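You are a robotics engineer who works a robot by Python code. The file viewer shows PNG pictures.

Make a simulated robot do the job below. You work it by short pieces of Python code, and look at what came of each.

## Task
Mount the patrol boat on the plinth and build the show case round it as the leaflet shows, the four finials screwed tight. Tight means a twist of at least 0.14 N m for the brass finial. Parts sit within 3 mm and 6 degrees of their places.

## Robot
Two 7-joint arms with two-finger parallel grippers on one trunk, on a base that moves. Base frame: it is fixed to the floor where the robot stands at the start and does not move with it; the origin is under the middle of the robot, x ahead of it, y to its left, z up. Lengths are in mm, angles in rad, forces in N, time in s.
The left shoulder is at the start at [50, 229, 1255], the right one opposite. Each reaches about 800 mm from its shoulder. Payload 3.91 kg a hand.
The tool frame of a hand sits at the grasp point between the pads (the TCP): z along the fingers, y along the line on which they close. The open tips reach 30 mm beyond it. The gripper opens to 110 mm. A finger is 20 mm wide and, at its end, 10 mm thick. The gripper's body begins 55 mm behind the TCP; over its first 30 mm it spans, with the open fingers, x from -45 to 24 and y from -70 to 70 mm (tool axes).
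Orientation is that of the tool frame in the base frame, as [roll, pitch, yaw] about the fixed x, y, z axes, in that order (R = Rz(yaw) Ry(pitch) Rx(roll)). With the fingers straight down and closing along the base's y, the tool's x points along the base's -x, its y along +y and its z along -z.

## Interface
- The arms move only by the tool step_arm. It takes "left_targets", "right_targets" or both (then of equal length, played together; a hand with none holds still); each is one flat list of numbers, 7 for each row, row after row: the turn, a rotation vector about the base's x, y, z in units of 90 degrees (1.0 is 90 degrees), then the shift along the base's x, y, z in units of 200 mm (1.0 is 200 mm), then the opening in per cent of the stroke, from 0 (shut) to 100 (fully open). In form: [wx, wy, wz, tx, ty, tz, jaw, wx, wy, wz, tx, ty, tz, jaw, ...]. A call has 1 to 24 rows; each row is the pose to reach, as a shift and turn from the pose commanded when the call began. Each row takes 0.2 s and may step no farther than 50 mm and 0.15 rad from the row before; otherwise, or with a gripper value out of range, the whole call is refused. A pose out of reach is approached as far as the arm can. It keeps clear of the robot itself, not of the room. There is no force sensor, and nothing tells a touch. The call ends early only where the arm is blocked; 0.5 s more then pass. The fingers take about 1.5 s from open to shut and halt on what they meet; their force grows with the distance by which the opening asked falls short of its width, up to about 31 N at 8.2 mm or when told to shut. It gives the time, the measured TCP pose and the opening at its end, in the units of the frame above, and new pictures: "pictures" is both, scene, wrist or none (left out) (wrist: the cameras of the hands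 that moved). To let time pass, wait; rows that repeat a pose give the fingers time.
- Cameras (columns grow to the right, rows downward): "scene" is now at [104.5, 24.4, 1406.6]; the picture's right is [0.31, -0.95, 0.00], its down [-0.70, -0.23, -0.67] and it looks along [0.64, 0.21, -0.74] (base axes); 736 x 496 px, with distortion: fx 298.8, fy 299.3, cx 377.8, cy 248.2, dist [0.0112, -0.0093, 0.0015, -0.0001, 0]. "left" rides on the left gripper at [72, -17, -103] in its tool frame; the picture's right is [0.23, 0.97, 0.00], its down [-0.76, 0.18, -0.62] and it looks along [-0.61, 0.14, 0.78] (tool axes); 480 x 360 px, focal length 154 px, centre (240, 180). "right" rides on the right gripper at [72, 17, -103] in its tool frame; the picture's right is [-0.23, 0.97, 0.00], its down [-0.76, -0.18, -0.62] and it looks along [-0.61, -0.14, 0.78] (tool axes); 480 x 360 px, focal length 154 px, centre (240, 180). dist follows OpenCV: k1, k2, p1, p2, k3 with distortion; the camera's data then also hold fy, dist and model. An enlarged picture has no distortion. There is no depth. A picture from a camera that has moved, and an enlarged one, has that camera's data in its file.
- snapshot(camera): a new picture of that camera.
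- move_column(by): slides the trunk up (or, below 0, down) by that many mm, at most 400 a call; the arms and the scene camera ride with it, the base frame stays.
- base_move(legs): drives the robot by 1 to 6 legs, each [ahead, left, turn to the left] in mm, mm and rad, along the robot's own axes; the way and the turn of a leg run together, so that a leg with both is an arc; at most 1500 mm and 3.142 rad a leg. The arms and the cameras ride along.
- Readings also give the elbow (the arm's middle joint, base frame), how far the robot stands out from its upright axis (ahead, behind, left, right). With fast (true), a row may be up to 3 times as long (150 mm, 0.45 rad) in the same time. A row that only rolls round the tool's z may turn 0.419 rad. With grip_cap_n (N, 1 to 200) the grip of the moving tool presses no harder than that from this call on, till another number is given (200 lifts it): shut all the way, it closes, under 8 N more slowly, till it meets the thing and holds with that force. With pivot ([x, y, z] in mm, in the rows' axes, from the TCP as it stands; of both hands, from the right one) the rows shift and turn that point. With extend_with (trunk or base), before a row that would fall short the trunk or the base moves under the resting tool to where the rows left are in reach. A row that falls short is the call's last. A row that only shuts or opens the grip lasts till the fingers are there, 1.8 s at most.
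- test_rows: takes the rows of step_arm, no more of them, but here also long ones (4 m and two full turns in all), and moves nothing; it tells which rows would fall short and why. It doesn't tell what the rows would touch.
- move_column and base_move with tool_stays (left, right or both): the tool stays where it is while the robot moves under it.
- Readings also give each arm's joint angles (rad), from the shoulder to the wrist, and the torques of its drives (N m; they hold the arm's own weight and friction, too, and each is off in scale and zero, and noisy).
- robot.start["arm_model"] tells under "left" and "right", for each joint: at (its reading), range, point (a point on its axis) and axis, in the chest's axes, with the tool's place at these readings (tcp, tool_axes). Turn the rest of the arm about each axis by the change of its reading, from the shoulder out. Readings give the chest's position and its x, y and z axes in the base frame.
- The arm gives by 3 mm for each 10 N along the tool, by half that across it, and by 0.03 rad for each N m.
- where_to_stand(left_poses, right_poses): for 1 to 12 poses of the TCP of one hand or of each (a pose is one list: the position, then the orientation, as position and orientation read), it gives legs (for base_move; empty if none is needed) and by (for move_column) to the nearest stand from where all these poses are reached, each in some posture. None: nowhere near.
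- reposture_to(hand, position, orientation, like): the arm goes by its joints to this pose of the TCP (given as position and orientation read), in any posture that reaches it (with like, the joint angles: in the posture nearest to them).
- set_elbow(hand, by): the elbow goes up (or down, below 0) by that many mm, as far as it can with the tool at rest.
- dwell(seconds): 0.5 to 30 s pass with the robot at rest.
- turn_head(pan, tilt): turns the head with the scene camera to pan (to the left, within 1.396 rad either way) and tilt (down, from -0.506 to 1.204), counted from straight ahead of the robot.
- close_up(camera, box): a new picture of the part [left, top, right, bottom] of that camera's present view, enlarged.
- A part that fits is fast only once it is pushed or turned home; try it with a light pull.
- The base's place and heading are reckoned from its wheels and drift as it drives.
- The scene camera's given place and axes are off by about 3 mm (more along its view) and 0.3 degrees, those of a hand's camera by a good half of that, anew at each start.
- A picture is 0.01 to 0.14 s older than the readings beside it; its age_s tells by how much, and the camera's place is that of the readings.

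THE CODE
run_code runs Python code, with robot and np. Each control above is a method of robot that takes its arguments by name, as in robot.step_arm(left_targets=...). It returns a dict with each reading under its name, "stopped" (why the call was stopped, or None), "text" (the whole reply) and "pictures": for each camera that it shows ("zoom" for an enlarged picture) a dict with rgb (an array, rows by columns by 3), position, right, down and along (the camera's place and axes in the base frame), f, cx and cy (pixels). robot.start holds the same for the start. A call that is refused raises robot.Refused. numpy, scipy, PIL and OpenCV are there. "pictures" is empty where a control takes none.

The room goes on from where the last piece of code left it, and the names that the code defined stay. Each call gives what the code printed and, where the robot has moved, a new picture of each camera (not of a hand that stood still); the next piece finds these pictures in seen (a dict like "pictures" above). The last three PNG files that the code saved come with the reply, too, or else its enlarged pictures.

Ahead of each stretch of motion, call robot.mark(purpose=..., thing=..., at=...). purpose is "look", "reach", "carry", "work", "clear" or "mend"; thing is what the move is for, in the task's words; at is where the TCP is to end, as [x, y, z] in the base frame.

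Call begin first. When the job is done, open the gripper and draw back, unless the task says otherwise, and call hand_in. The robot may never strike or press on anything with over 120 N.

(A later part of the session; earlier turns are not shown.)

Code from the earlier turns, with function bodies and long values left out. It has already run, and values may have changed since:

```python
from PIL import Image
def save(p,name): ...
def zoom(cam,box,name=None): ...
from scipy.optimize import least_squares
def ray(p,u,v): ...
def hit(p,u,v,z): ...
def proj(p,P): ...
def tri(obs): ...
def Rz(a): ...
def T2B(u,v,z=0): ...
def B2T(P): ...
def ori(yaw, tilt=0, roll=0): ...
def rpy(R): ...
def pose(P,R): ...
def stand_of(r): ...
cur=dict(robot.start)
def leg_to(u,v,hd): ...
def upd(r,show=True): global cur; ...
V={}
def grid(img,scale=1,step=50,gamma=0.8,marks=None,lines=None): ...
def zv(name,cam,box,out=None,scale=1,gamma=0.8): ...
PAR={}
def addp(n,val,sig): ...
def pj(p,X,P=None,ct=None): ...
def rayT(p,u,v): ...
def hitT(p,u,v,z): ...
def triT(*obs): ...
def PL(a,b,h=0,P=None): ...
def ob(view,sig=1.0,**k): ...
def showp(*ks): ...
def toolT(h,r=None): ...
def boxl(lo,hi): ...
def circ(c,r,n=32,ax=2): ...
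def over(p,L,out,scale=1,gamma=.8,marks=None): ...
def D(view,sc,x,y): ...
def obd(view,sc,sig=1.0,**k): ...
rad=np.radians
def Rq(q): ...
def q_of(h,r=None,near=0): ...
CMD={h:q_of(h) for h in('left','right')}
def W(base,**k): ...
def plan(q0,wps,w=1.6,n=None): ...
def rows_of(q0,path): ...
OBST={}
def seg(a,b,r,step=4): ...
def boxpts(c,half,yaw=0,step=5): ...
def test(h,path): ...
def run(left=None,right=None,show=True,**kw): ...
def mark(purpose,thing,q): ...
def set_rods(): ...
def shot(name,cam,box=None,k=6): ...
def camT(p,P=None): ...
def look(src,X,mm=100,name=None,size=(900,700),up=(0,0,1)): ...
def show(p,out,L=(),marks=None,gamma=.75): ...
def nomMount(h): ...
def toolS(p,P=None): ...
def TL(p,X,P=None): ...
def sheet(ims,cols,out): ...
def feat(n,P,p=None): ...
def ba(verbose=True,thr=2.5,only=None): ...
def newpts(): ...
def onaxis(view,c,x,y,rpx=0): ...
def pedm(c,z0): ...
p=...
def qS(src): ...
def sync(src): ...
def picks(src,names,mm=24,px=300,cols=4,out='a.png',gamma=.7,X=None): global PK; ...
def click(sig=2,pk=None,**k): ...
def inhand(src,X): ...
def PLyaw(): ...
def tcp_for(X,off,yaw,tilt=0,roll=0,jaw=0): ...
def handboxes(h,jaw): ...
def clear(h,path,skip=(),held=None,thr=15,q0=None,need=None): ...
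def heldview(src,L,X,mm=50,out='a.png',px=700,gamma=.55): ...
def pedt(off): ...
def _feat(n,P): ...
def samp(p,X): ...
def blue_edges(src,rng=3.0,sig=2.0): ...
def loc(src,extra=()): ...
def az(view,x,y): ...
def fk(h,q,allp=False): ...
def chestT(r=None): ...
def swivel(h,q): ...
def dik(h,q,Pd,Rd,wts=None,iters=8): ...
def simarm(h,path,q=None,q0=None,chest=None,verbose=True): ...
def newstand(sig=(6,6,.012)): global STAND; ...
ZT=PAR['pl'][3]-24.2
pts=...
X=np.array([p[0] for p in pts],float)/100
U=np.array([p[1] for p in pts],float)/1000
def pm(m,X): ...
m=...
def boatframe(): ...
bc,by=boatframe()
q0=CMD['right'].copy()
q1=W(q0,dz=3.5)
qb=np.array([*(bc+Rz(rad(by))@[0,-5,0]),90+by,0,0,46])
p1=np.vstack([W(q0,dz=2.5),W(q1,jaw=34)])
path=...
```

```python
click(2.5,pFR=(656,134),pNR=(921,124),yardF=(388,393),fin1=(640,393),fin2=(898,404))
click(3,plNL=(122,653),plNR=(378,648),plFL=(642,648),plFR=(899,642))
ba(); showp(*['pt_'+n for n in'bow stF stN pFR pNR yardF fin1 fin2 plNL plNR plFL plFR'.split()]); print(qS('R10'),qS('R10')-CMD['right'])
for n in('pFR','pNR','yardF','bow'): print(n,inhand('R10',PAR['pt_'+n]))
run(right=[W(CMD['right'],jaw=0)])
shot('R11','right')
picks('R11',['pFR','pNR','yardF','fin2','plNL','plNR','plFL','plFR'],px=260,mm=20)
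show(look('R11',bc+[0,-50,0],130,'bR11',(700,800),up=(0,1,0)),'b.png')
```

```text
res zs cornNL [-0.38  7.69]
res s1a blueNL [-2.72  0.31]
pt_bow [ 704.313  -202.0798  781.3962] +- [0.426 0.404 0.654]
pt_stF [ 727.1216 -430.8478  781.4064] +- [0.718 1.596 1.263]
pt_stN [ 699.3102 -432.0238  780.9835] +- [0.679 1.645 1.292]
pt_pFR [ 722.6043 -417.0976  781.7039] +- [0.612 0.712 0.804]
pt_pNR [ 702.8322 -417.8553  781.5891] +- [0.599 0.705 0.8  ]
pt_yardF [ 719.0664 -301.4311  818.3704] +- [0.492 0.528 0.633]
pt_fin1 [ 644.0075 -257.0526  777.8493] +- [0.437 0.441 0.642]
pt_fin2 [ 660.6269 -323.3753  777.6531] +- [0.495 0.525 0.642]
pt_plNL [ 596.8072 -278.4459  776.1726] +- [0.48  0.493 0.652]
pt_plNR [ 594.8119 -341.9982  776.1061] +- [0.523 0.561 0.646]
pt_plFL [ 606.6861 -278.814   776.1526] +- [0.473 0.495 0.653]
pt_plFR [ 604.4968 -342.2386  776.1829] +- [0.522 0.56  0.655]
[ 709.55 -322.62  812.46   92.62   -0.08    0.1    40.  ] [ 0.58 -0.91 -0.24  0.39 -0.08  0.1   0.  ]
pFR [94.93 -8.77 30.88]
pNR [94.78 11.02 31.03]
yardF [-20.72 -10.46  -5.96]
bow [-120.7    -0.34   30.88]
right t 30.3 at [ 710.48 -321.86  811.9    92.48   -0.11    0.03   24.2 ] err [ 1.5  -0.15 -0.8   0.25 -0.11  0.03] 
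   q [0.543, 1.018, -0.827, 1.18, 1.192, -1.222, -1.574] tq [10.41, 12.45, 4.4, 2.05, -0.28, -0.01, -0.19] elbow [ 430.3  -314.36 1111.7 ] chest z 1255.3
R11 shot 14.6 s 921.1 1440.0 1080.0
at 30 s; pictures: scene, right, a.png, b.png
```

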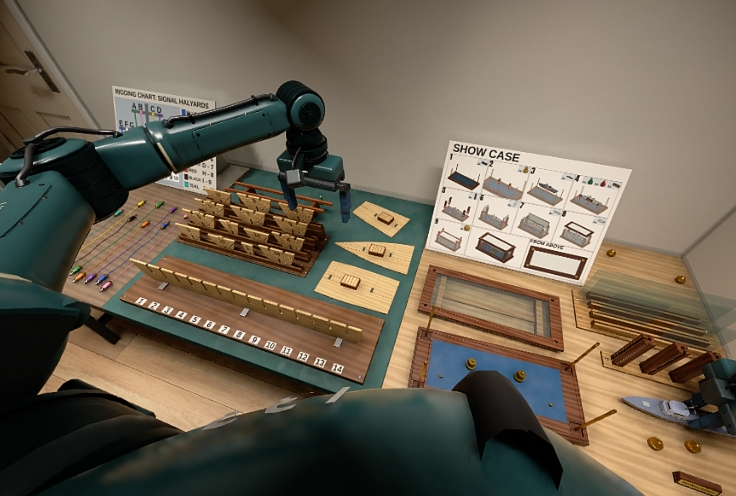

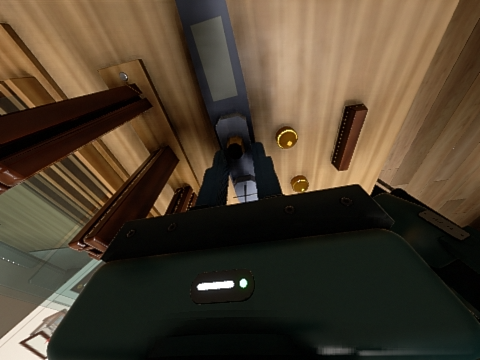

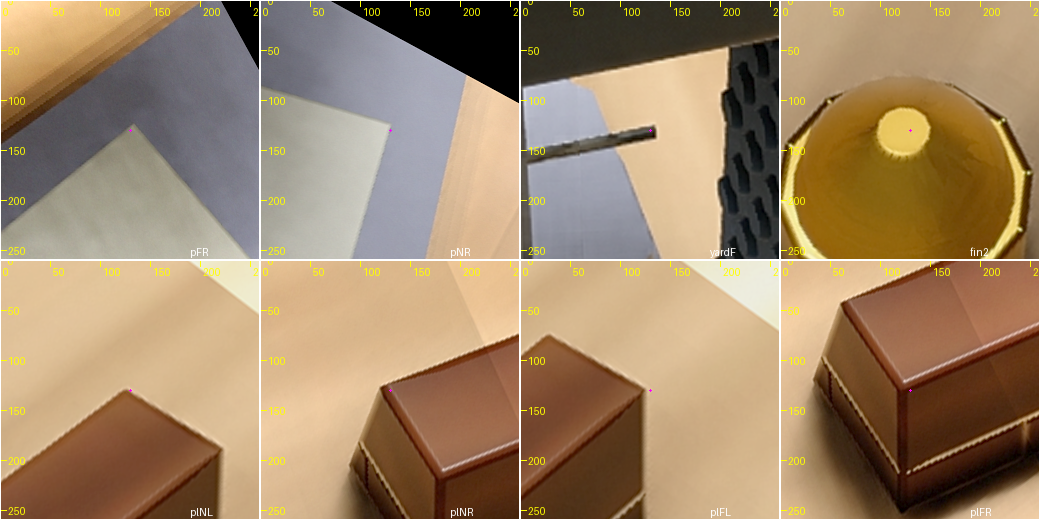

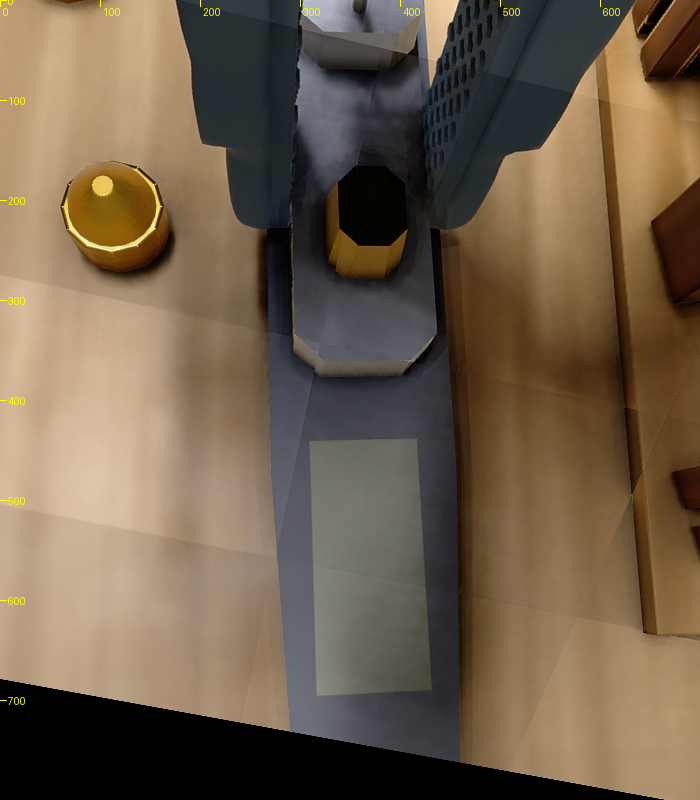

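```python
def hit_tool(view,x,y,z=None,axis=2):
    p=V[view]; o,d=rayT(p,x,y); ot,Rt=toolS(p); o=(o-ot)@Rt; d=d@Rt; return o+d*(z-o[axis])/d[axis]
H=[hit_tool('bR11',*uv,30.95) for uv in((417,438),(309,441),(432,690),(316,696))]; print(np.array(H))
Y=hit_tool('R11_yardF',135,131,-5.96); print(Y)
fr=(H[0]+H[1])/2; re=(H[2]+H[3])/2; print(fr,re)
# axis through the yard's middle and the helipad
xs=np.array([Y[0],fr[0],re[0]]); ys=np.array([Y[1]+10.95,fr[1],re[1]]); k=np.polyfit(xs,ys,1); print(k,np.degrees(k[0]))
offBoat=np.array([re[0]-100.6,np.polyval(k,-5.7),30.95-.4+(781.2-ZT)]); print(offBoat)
```

```text
[[51.1  -9.66 30.95]
 [51.07 10.31 30.95]
 [95.1  -9.41 30.95]
 [94.84 10.6  30.95]]
[-20.89 -11.07  -5.96]
[51.08  0.32 30.95] [94.97  0.59 30.95]
[0.01 0.01] 0.35044182976409266
[-5.63 -0.02 52.91]
at 30 s; pictures: none, as the robot has not moved
```

```python
OBST.pop('boat')
CMD['right'][:6]+=(qS('R10')-V['R10']['cmd']['right'])[:6]*.5
tgt=PL(PAR['dP'][0],.4,21.8); qp=tcp_for(tgt,offBoat,90+PLyaw()+.35); print(qp)
q0=CMD['right'].copy()
path=plan(q0,[(W(q0,dz=35),25),W(qp,z=885,u=692,v=-285),W(qp,z=887,u=682,v=-120),W(qp,z=885),(W(qp,dz=10.5),15)])
clear('right',path,skip=['fin2'],held=([-121,-17,0],[110,17,53]),need=4)
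mark('carry','patrol boat',qp)
run(right=path)
shot('R12','right'); blue_edges('R12'); loc('R12'); print(qS('R12')-CMD['right'])
o,R=toolS('R12')
p=look('R12',TL('R12',[30,0,40]),200,'bR12',(900,800),up=(0,1,0)); show(p,'a.png',[TL('R12',[H[0],H[1],H[3],H[2],H[0]])],[feat(n,PAR) for n in('pinNR','blueNR','blueFR')]+[TL('R12',Y)])
```

```text
[675.6   33.5  857.87  94.28   0.     0.     0.  ]
clearance right 13 rows {('posts', 'body'): (13.8, 0.25), ('pedML', 'held'): (2.5, 13.0), ('pedMR', 'held'): (2.1, 13.0)}
Traceback (most recent call last):
  File "code49", line 6, in <module>
    clear('right',path,skip=['fin2'],held=([-121,-17,0],[110,17,53]),need=4)
    ~~~~~^^^^^^^^^^^^^^^^^^^^^^^^^^^^^^^^^^^^^^^^^^^^^^^^^^^^^^^^^^^^^^^^^^^
  File "code30", line 10, in clear
    if need is not None and m<need: raise RuntimeError('too near')
                                    ^^^^^^^^^^^^^^^^^^^^^^^^^^^^^^
RuntimeError: too near
at 30 s; pictures: none, as the robot has not moved
```

```python
mark('carry','patrol boat',qp)
run(right=path)
shot('R12','right'); blue_edges('R12'); loc('R12'); print(qS('R12')-CMD['right'])
p=look('R12',TL('R12',[30,0,40]),200,'bR12',(900,800),up=(0,1,0)); show(p,'a.png',[TL('R12',[H[0],H[1],H[3],H[2],H[0]])],[feat(n,PAR) for n in('pinNR','blueNR','blueFR')]+[TL('R12',Y)])
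```

```text
right t 33.2 at [675.85  34.11 869.3   93.91   0.06   0.09  24.2 ] err [ 0.25  0.6   0.93 -0.37  0.06  0.09] 
   q [0.658, 0.569, -1.056, 1.801, 0.843, -1.653, -0.639] tq [11.58, 3.19, 4.38, 4.77, -0.29, 0.03, -0.23] elbow [ 499.26 -208.89 1043.1 ] chest z 1255.5
R12 shot 19.2 s 921.1 1440.0 1080.0
R12 blue edges {'N': 27, 'F': 26}
shot corr [ 0.39  0.21 -0.8 ] [ 0.32 -0.59 -0.24] sd [0.46 0.64 0.23]
[-0.43 -0.22  0.49 -0.21  0.05  0.    0.  ]
at 33 s; pictures: scene, right, a.png
```

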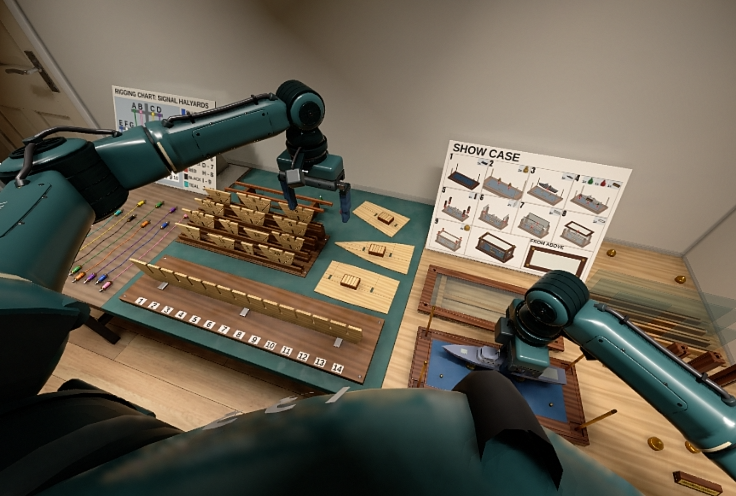

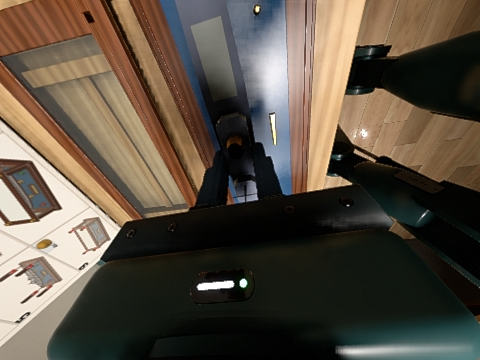

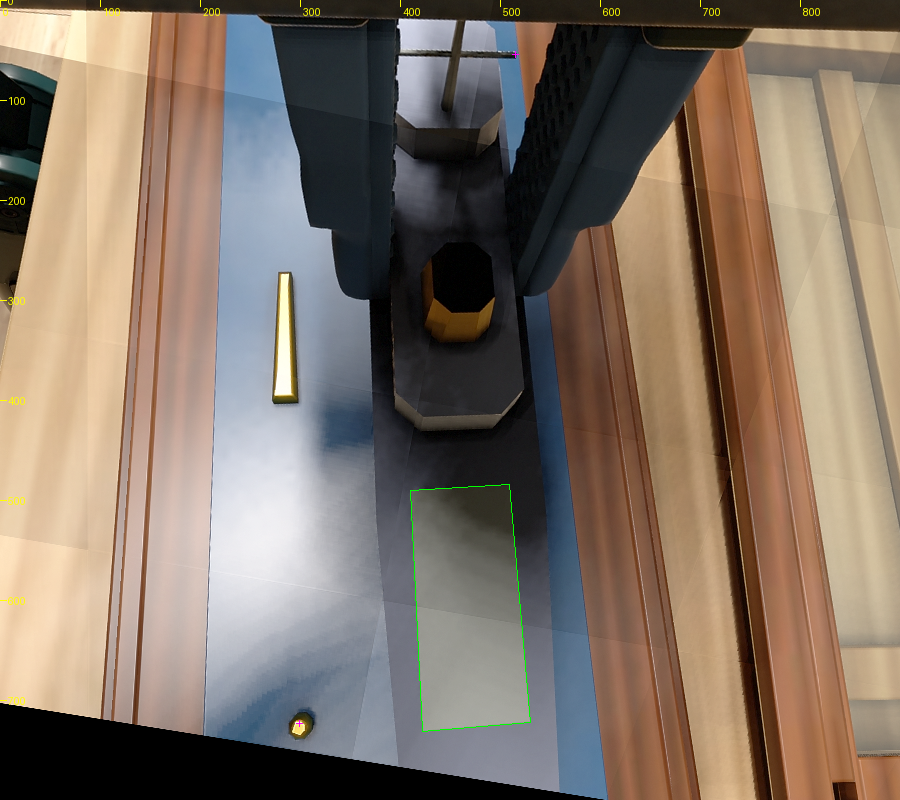

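```python
ims=[]
for s in('R12','R8','R4'):
    p=look(s,PL(-26,0,4),56,'rib'+s,(1000,260),up=tuple(PL(1,0)-PL(0,0))); ims.append(grid(p['rgb'],1,100,.9))
sheet(ims,1,'b.png')
picks('R12',['pinNR'],px=240,mm=20)
```

```text
at 33 s; pictures: b.png, a.png
```

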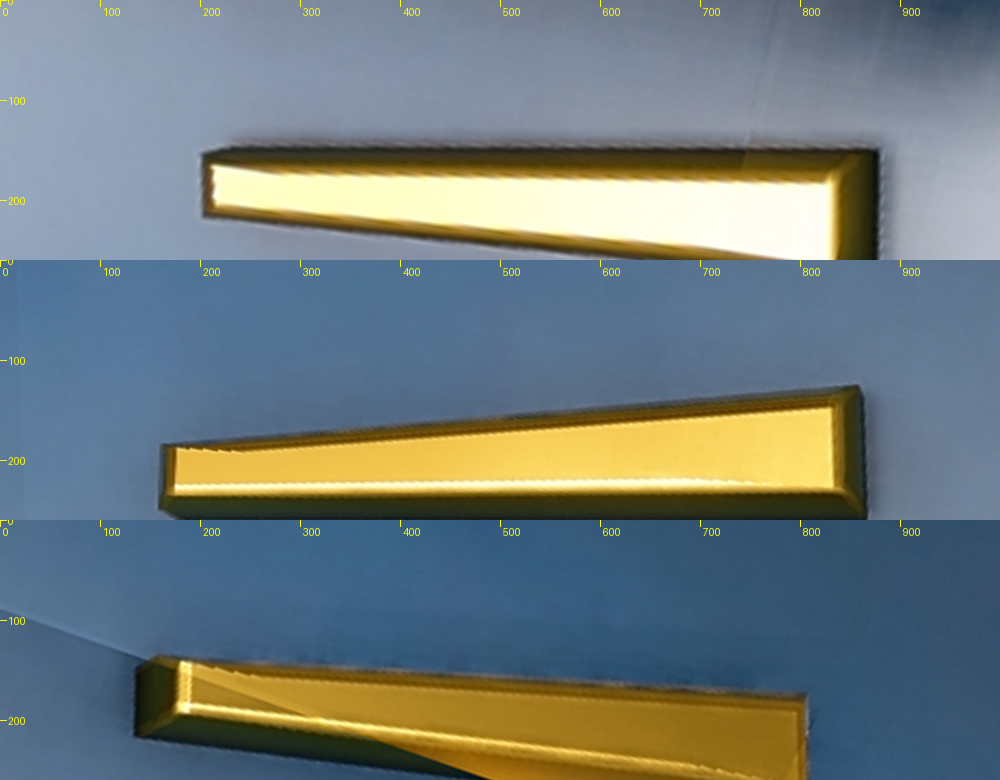

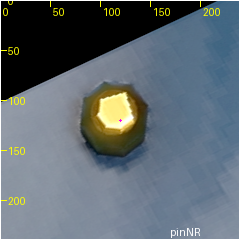

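```python
click(2,pinNR=(115,111))
ob('ribR12',4,kFL=(212,165),kNL=(213,207),kFR=(836,180)); ob('ribR8',4,kFL=(175,188),kNL=(175,233),kFR=(834,146),kNR=(836,230)); ob('ribR4',4,kFL=(180,141),kNL=(178,193))
newpts(); ba()
def toPL(X): q=PAR['pl']; return (np.array(X)-[q[0],q[1],q[3]])@Rz(q[2])
for n in('kFL','kNL','kFR','kNR'): print(n,toPL(PAR['pt_'+n]))
showp('pl','sh_right_33.2')
sync('R12'); tgt=PL(PAR['dP'][0],.4,21.8); qp=tcp_for(tgt,offBoat,90+PLyaw()+.35); print(qp-CMD['right'])
mark('work','patrol boat onto the pedestals',qp)
run(right=[W(qp,dz=8),W(qp,dz=6),W(qp,dz=4),W(qp,dz=2),W(qp,dz=0),W(qp,dz=-2)])
shot('R13','right'); blue_edges('R13'); loc('R13'); print(toPL(TL('R13',offBoat)),qS('R13')-CMD['right'])
p=look('R13',TL('R13',[30,0,40]),200,'bR13',(900,800),up=(0,1,0)); show(p,'a.png',[TL('R13',[H[0],H[1],H[3],H[2],H[0]])],[PAR['pt_'+n] for n in('kFL','kNL','kFR','kNR')]+[TL('R13',Y)])
```

```text
res zs cornNL [-0.38  7.64]
res s1a blueNL [-2.73  0.32]
kFL [-28.6   18.81   4.47]
kNL [-31.21  18.82   4.24]
kFR [-27.84 -18.67   3.9 ]
kNR [-31.02 -18.01  -3.21]
pl [663.2038  37.8688   0.0687 783.219 ] +- [0.369 0.331 0.001 0.584]
sh_right_33.2 [ 0.1362  0.6832 -0.7449  0.0008  0.     -0.0001] +- [0.462 0.435 0.303 0.002 0.002 0.001]
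sync right seen [675.17  34.05 868.96  94.08   0.09   0.02   0.  ] minus cmd [-0.42  0.54  0.59 -0.2   0.09  0.02]
[  0.43  -0.56 -11.03   0.21  -0.09  -0.02   0.  ]
right t 34.6 at [675.95  32.83 863.9   94.43  -0.17   0.09  24.2 ] err [ 0.34 -0.65  7.97  0.14 -0.17  0.09] 
   q [0.656, 0.567, -1.061, 1.782, 0.836, -1.641, -0.658] tq [5.33, 2.43, 1.66, -0.37, -0.74, 0.87, -0.27] elbow [ 500.12 -209.17 1046.7 ] chest z 1255.0
R13 shot 16.6 s 921.1 1440.0 1080.0
R13 blue edges {'N': 27, 'F': 25}
shot corr [-0.05 -0.03  0.17] [ 0.12  0.17 -1.04] sd [0.45 0.64 0.22]
[12.5   0.03 28.2 ] [ 0.46 -0.24  8.41  0.29 -0.11 -0.02  0.  ]
at 35 s; pictures: scene, right, a.png
```

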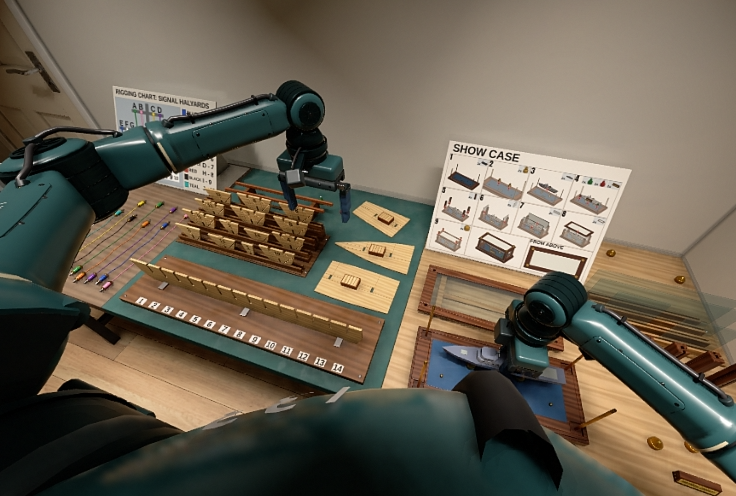

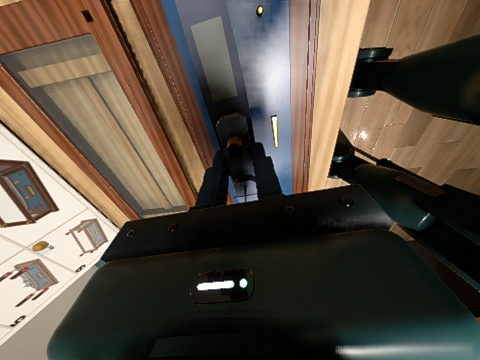

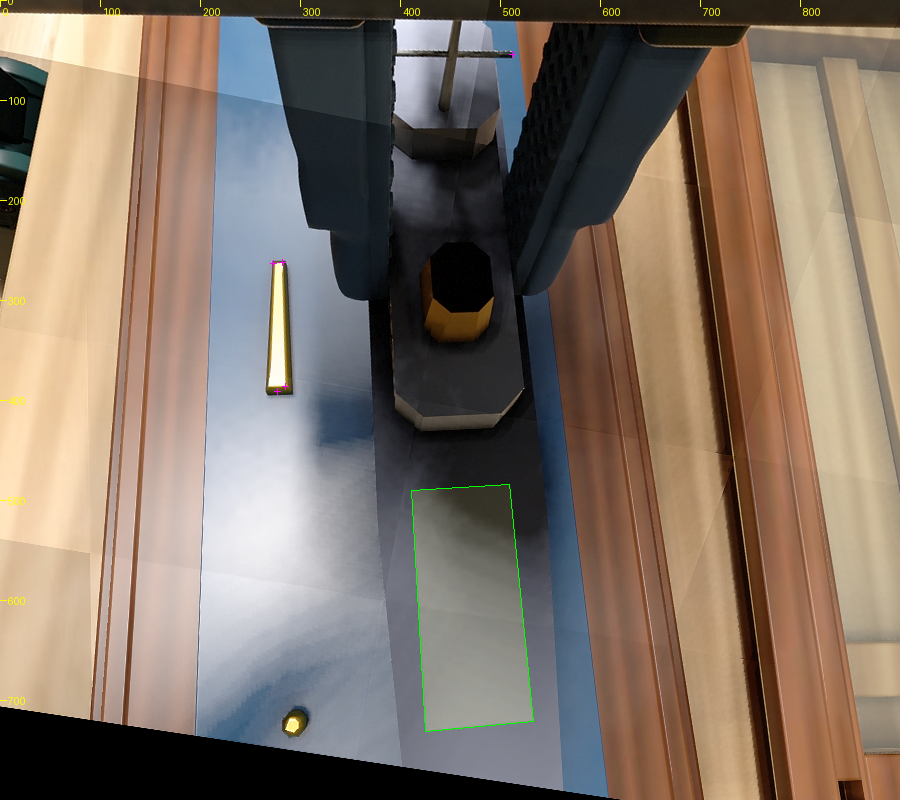

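```python
for n,a,b0,uv in(('heliNL',2,-56.7,(826,537)),('heliFL',22,-56.7,(860,514)),('heliFR',22,-100.6,(962,563)),('heliNR',2,-100.6,(931,585)),('hatch',12,71.1,(520,371))):
    r=least_squares(lambda y:(pm(m,np.array([[a,y[0],y[1]]])/100)[0]*1000-uv),[0,80]).x; print(n,r,r[0]-b0)
print('funnel',hit_tool('bR11',372,206,0,1),'deckhouse aft',hit_tool('bR11',363,376,31.2))
print('pedestal tips',[least_squares(lambda y:(pm(m,np.array([[12,y[0],y[1]]])/100)[0]*1000-uv),[0,80]).x for uv in((525,570),(763,686))])
z=zoom('scene',[490,160,550,220]); print(z['f'])
Image.fromarray(z['rgb']).resize((1472,998),Image.BICUBIC).save('a.png')
z=zoom('scene',[435,190,515,240]); Image.fromarray(z['rgb']).resize((1472,998),Image.BICUBIC).save('b.png')
show(look('R13',[1000,60,900],330,'lfR13',(1200,800)),'c.png')
```

```text
heliNL [-56.58  99.68] 0.12474531190347449
heliFL [-56.14  98.34] 0.5586075297273396
heliFR [-96.97  98.35] 3.6317283240506555
heliNR [-98.39 100.63] 2.210663352160097
hatch [73.4  98.73] 2.302310730308932
funnel [16.68  0.    7.12] deckhouse aft [39.   -0.24 31.2 ]
pedestal tips [array([48.99, 23.3 ]), array([-47.6 ,  22.83])]
2491.4
at 35 s; pictures: a.png, b.png, c.png
```

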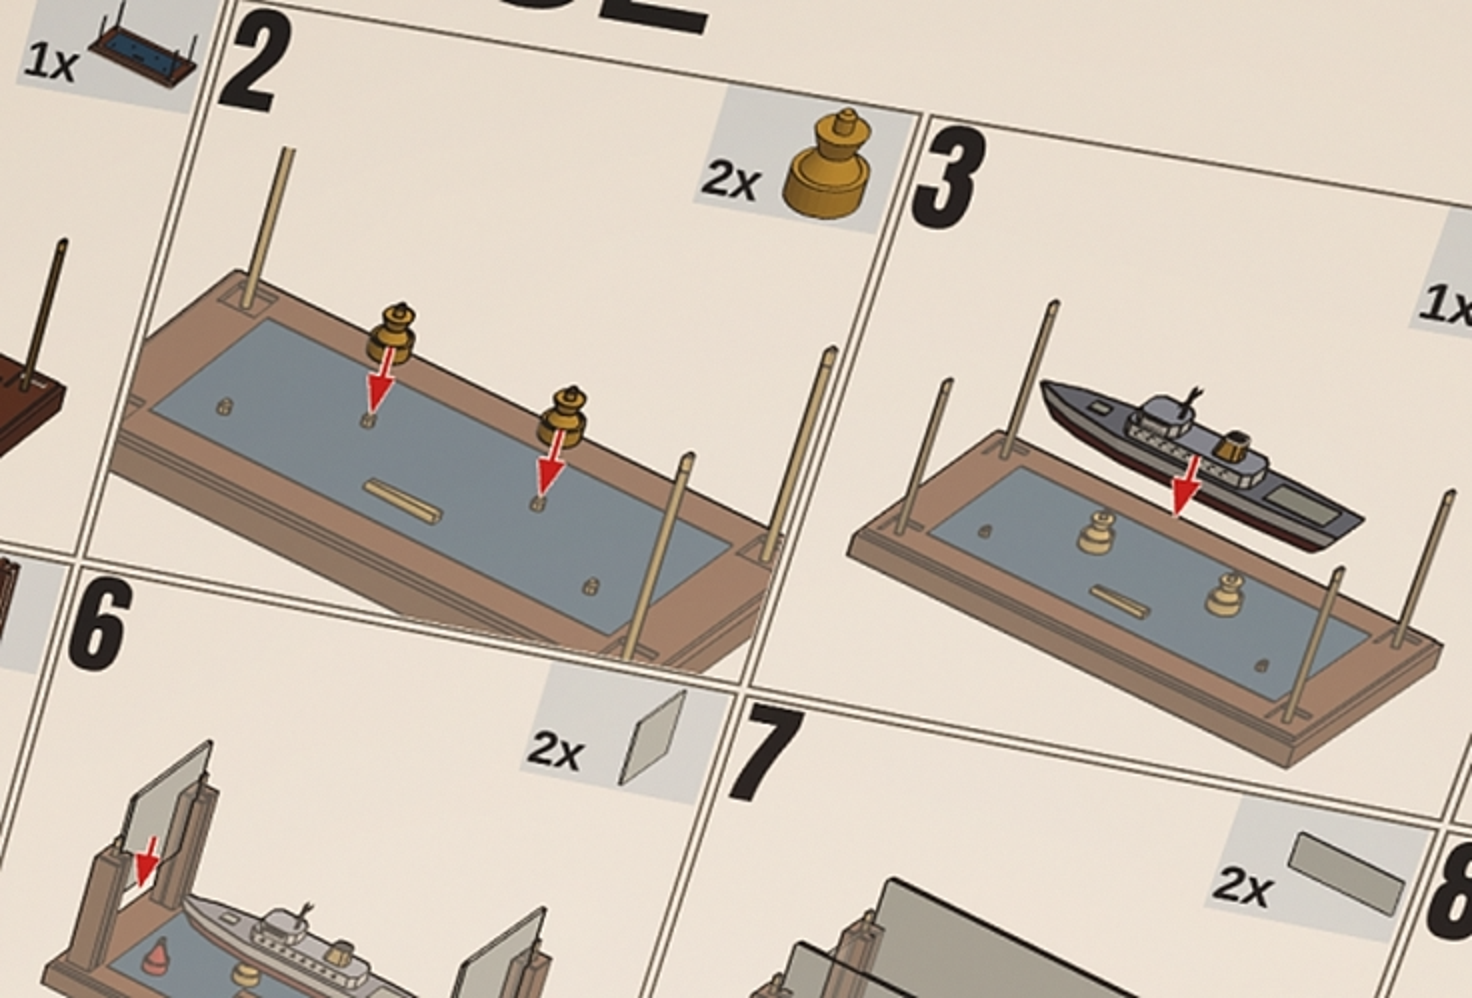

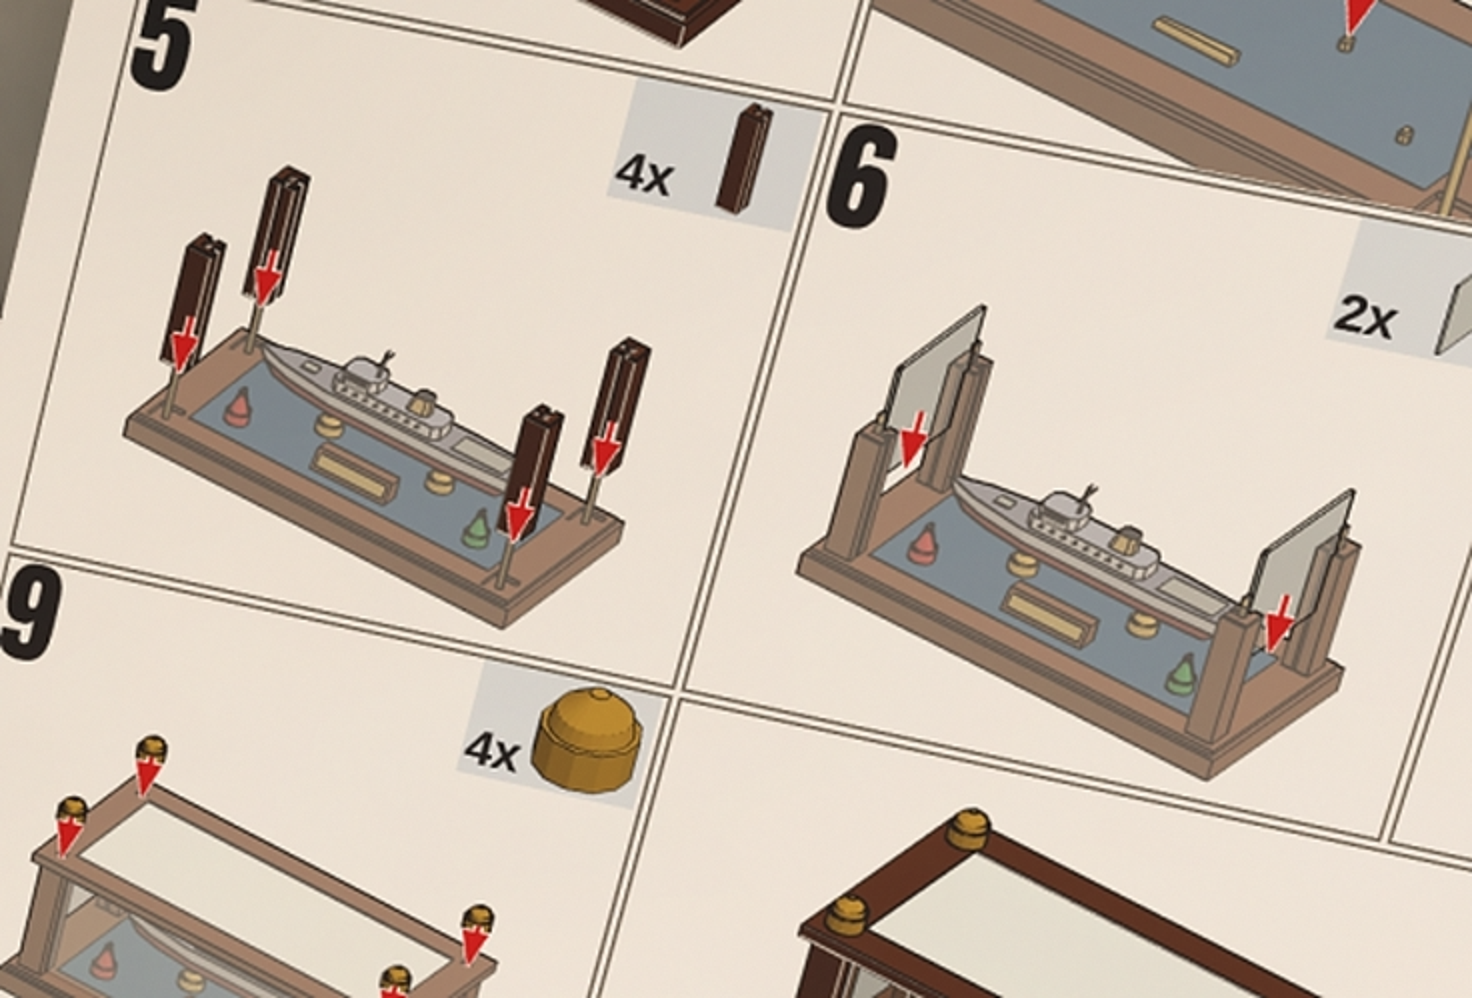

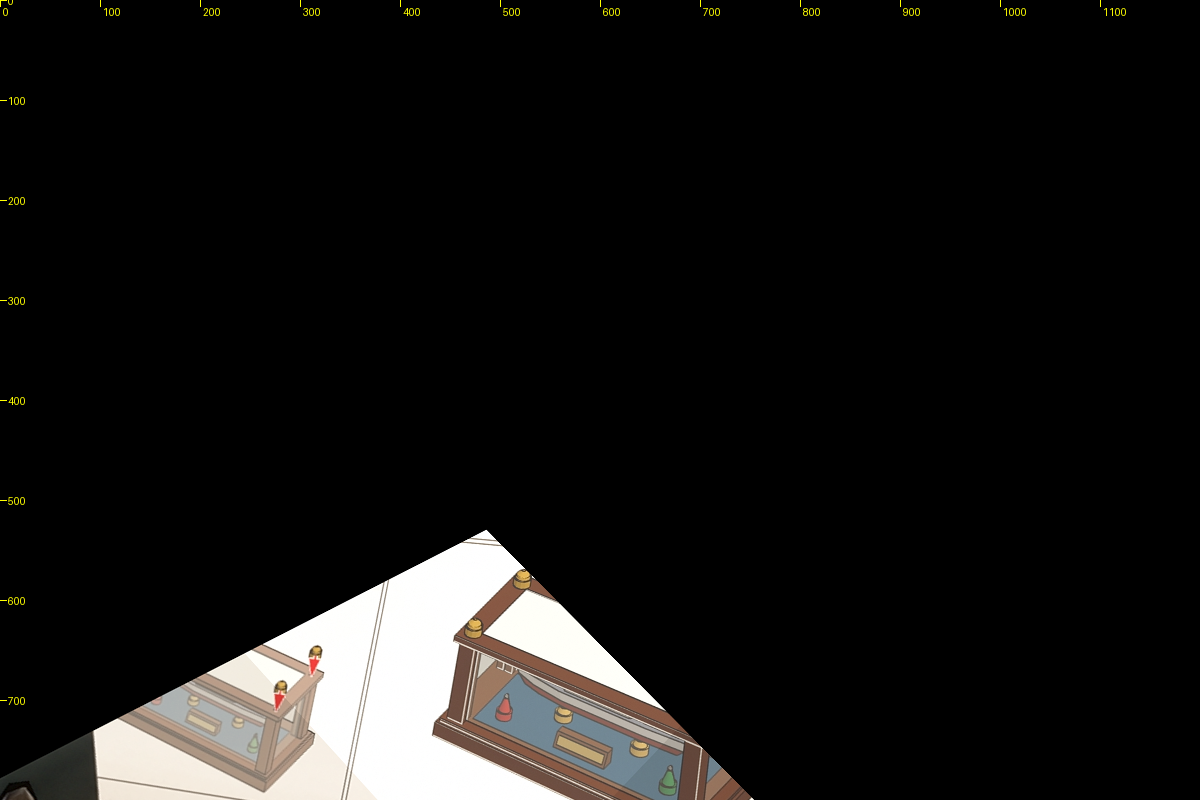

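```python
z=zoom('scene',[462,200,542,250]); zz=z['rgb']
z6=Image.fromarray(zz[60:330,130:470]).resize((1360,1080),Image.BICUBIC); z6.save('a.png')
show(look('R13',PL(12,-10,40),300,'tmp',(1100,600),up=(1,0,0)),'b.png') if 0 else None
s=zv('sB','scene',[425,325,585,405],'b.png',2)
```

```text
at 35 s; pictures: a.png, b.png
```

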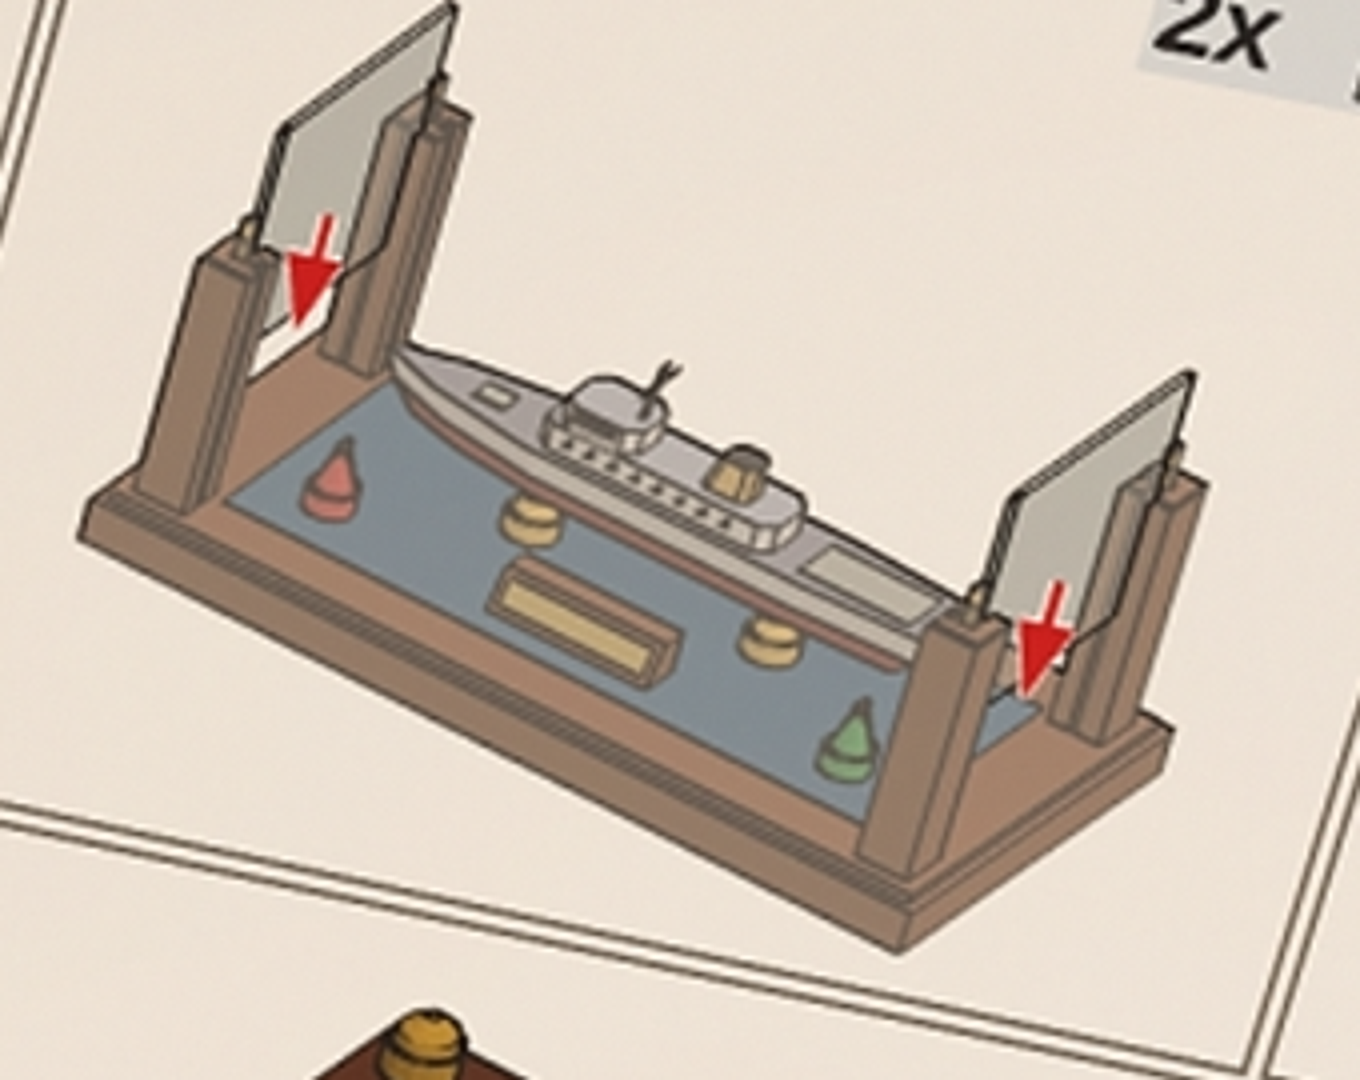

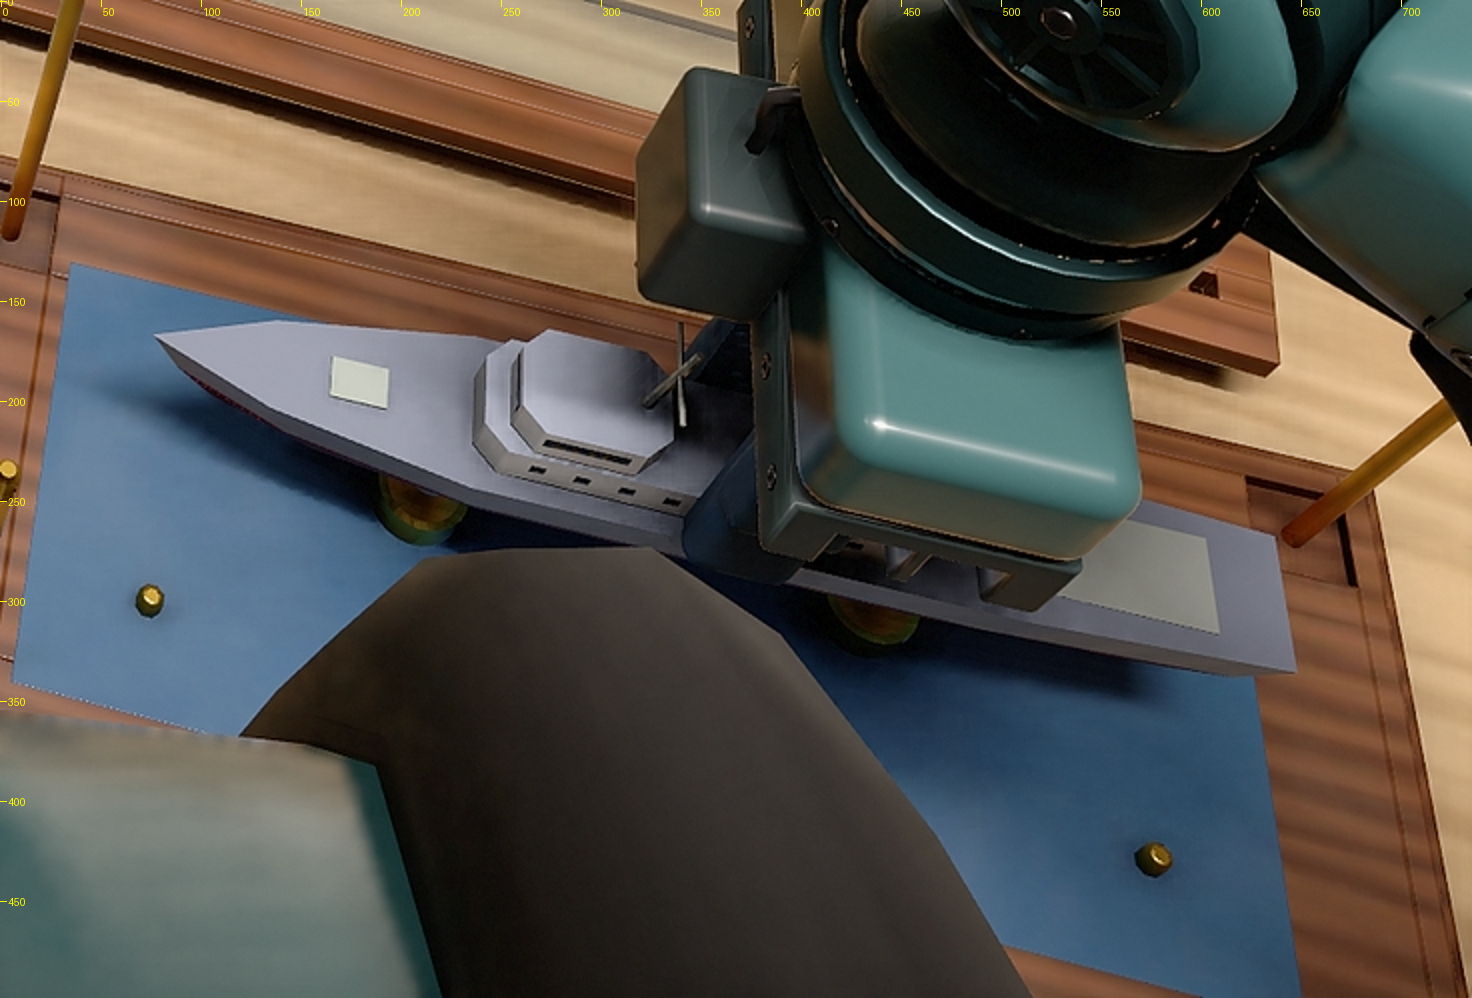

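```python
pts=[((-56,146,120.6),(253,219)),((56,146,120.6),(443,76)),((56,-146,120.6),(1178,447)),((-56,-146,120.6),(981,587)),((-50,131,0),(228,501)),((50,-131,0),(1034,710)),((-75.4,165.7,-24),(80,539)),((-75.4,-165.7,-24),(899,951)),((75.4,-165.7,-24),(1161,771)),((-26,104,0),(329,504)),((-26,-104,0),(843,765)),((12,48,0),(530,531)),((12,-48,0),(769,651))]
X=np.array([p[0] for p in pts],float)/100;U=np.array([p[1] for p in pts],float)/1000
m6=least_squares(lambda m:(pm(m,X)-U).ravel(),np.r_[np.linalg.lstsq(np.c_[X,np.ones(len(X))],U,rcond=None)[0].T.ravel(),0,0,0]).x
print((pm(m6,X)-U).ravel()*1000)
for n,a,b0,uv in(('bow',12,115,(396,347)),('hatch',12,71.1,(496,397)),('mast',12,14.1,(670,364)),('funnel',12,-22.3,(750,457)),('heliNL',2,-56.7,(803,569)),('heliFL',22,-56.7,(836,547)),('heliFR',22,-100.6,(944,601)),('heliNR',2,-100.6,(912,625))):
    r=least_squares(lambda y:(pm(m6,np.array([[a,y[0],y[1]]])/100)[0]*1000-uv),[0,80]).x; print(n,r,round(r[0]-b0,1))
obd('sB',2,1,pinNL=(151,594),pinNR=(1158,855),blueFL=(70,263),blueNL=(13,682)); blue_edges('sB',3,1); ba(only=['sh_scene_%s'%cur['time_s']]) if 'sh_scene_%s'%cur['time_s'] in PAR else (ba(False,only=[]) if 0 else None)
addp('sh_scene_%s'%cur['time_s'],np.zeros(6),[.7,.7,.7,.002,.002,.002]); loc('sB')
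zd=TL('R13',[0,0,30.55])[2]; print(zd-PAR['pl'][3])
for n,uv in dict(bow=(154,335),stF=(1275,535),stN=(1297,672),pFR=(1205,538),pNR=(1220,633),hFL=(333,356),hNR=(386,409)).items(): print(n,toPL(hitT(*D('sB',2,*uv),zd)))
```

```text
[ 1.06  0.1  -2.15  0.85 -0.61  1.08  0.5  -0.83 -4.3  -0.76  7.88 -2.49  2.26  1.84 -3.07  1.26 -5.36  3.08  0.6   0.74  1.1  -0.32  1.32 -2.49  0.77 -2.06]
bow [114.15  43.97] -0.9
hatch [74.05 44.16] 2.9
mast [16.96 90.72] 2.9
funnel [-20.58  70.48] 1.7
heliNL [-55.54  45.62] 1.2
heliFL [-55.38  44.44] 1.3
heliFR [-98.55  44.64] 2.1
heliNR [-99.36  45.24] 1.2
sB blue edges {'N': 11, 'F': 10, 'L': 18, 'R': 13}
shot corr [-0.11  0.   -0.04] [0.05 0.45 0.22] sd [0.55 0.6  0.45]
50.563700946134304
bow [ 11.55 114.89  50.56]
stF [  26.94 -114.49   50.56]
stN [  -1.14 -114.55   50.56]
pFR [  22.62 -100.36   50.56]
pNR [   3.05 -100.66   50.56]
hFL [16.58 76.94 50.56]
hNR [ 7.56 65.2  50.56]
at 35 s; pictures: none, as the robot has not moved
```

```python
def Pd(a=0,b=0,h=0): return Rz(PAR['pl'][2])@np.array([a,b,h],float)
qp2=W(qp,d=Pd(-.3,1.7),yaw=qp[3]-.25)
mark('mend','patrol boat onto the pedestals',qp2)
run(right=[W(qp,dz=7),W(qp2,dz=7),W(qp2,dz=5),W(qp2,dz=3.5)])
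shot('R14','right',[160,0,400,180]); blue_edges('R14'); loc('R14'); print(toPL(TL('R14',offBoat)),qS('R14')-CMD['right'])
```

```text
right t 35.9 at [675.1   35.53 860.2   93.91   0.11   0.15  24.2 ] err [-0.09  0.37 -1.23 -0.12  0.11  0.15] 
   q [0.649, 0.562, -1.065, 1.778, 0.831, -1.634, -0.648] tq [11.53, 4.58, 4.4, 4.05, -0.65, -0.32, -0.21] elbow [ 496.16 -209.89 1044.  ] chest z 1254.9
R14 shot 6.9 s 921.1 1440.0 1080.0
R14 blue edges {'N': 21, 'F': 21}
shot corr [-0.97 -0.52 -0.72] [-0.87  1.57 -0.31] sd [0.45 0.64 0.23]
[12.26  1.56 24.04] [ 0.58 -0.58 -1.26  0.05  0.08  0.07  0.  ]
at 36 s; pictures: scene, right, 528_zoom.png, 529_zoom.png, 530_zoom.png
```

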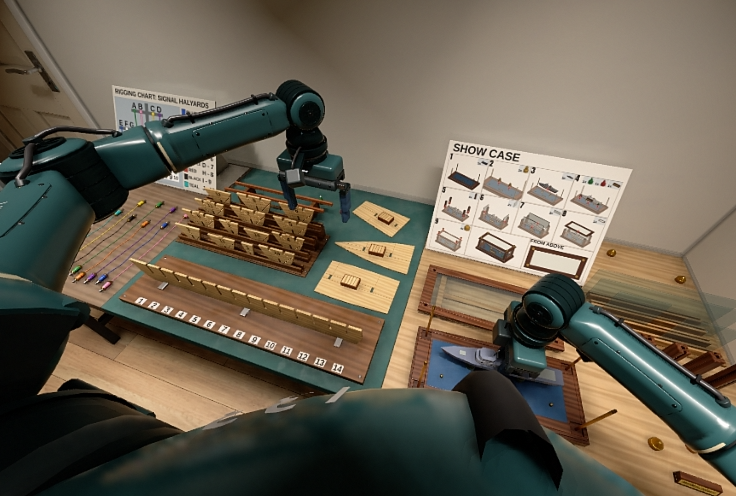

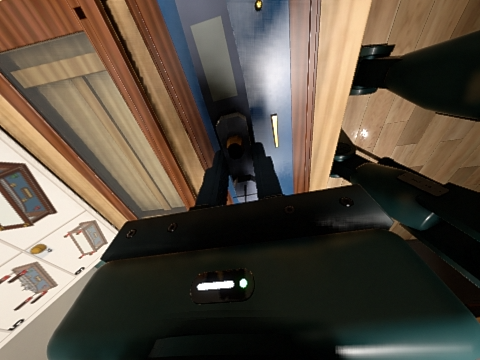

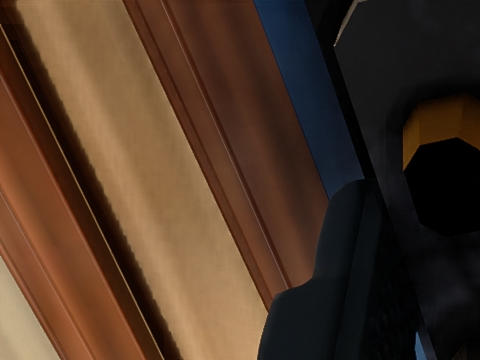

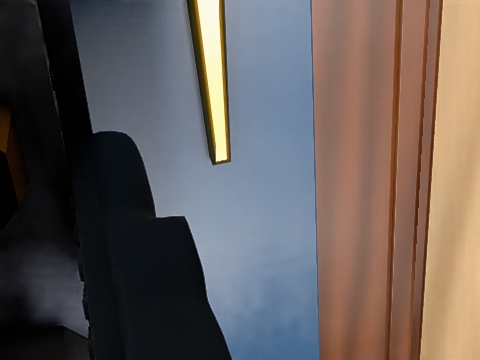

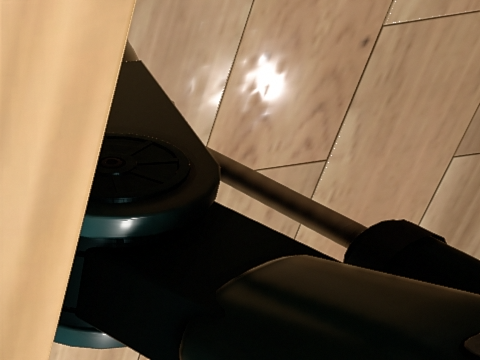

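```python
mark('work','patrol boat onto the pedestals',qp2)
run(right=[W(qp2,dz=1),W(qp2,dz=-1),W(qp2,dz=-2.5)])
shot('R15','right',[160,0,400,180]); blue_edges('R15'); loc('R15'); print(toPL(TL('R15',offBoat)),qS('R15')-CMD['right'])
p=look('R15',TL('R15',[30,0,40]),200,'tmp',(500,500),up=(0,1,0)); show(p,'a.png',[TL('R15',[H[0],H[1],H[3],H[2],H[0]])],[PAR['pt_'+n] for n in('kFL','kNL','kFR')]+[TL('R15',Y)])
ims=[]
for s,X,up in(('R11',[600,-310,768],(1,0,0)),('R7',[600,-310,768],(0,0,1)),('R6',[600,-310,768],(1,0,0))):
    p=look(s,X,90,'pl'+s,(900,380),up=up); ims.append(grid(p['rgb'],1,100,.6))
sheet(ims,1,'b.png')
```

```text
right t 36.8 at [675.21  34.82 857.5   93.91  -0.11   0.09  24.2 ] err [ 0.02 -0.34  2.07 -0.12 -0.11  0.09] 
   q [0.649, 0.559, -1.066, 1.772, 0.826, -1.63, -0.649] tq [9.16, 4.33, 3.32, 1.0, -1.1, 0.13, -0.24] elbow [ 499.39 -206.2  1046.5 ] chest z 1255.1
R15 shot 7.8 s 921.1 1440.0 1080.0
R15 blue edges {'N': 21, 'F': 20}
shot corr [-0.46 -0.25 -0.17] [-0.49  0.69  0.35] sd [0.45 0.64 0.22]
[12.49  2.28 22.4 ] [ 0.88  0.27  3.11  0.03 -0.03  0.2   0.  ]
at 37 s; pictures: scene, a.png, b.png
```

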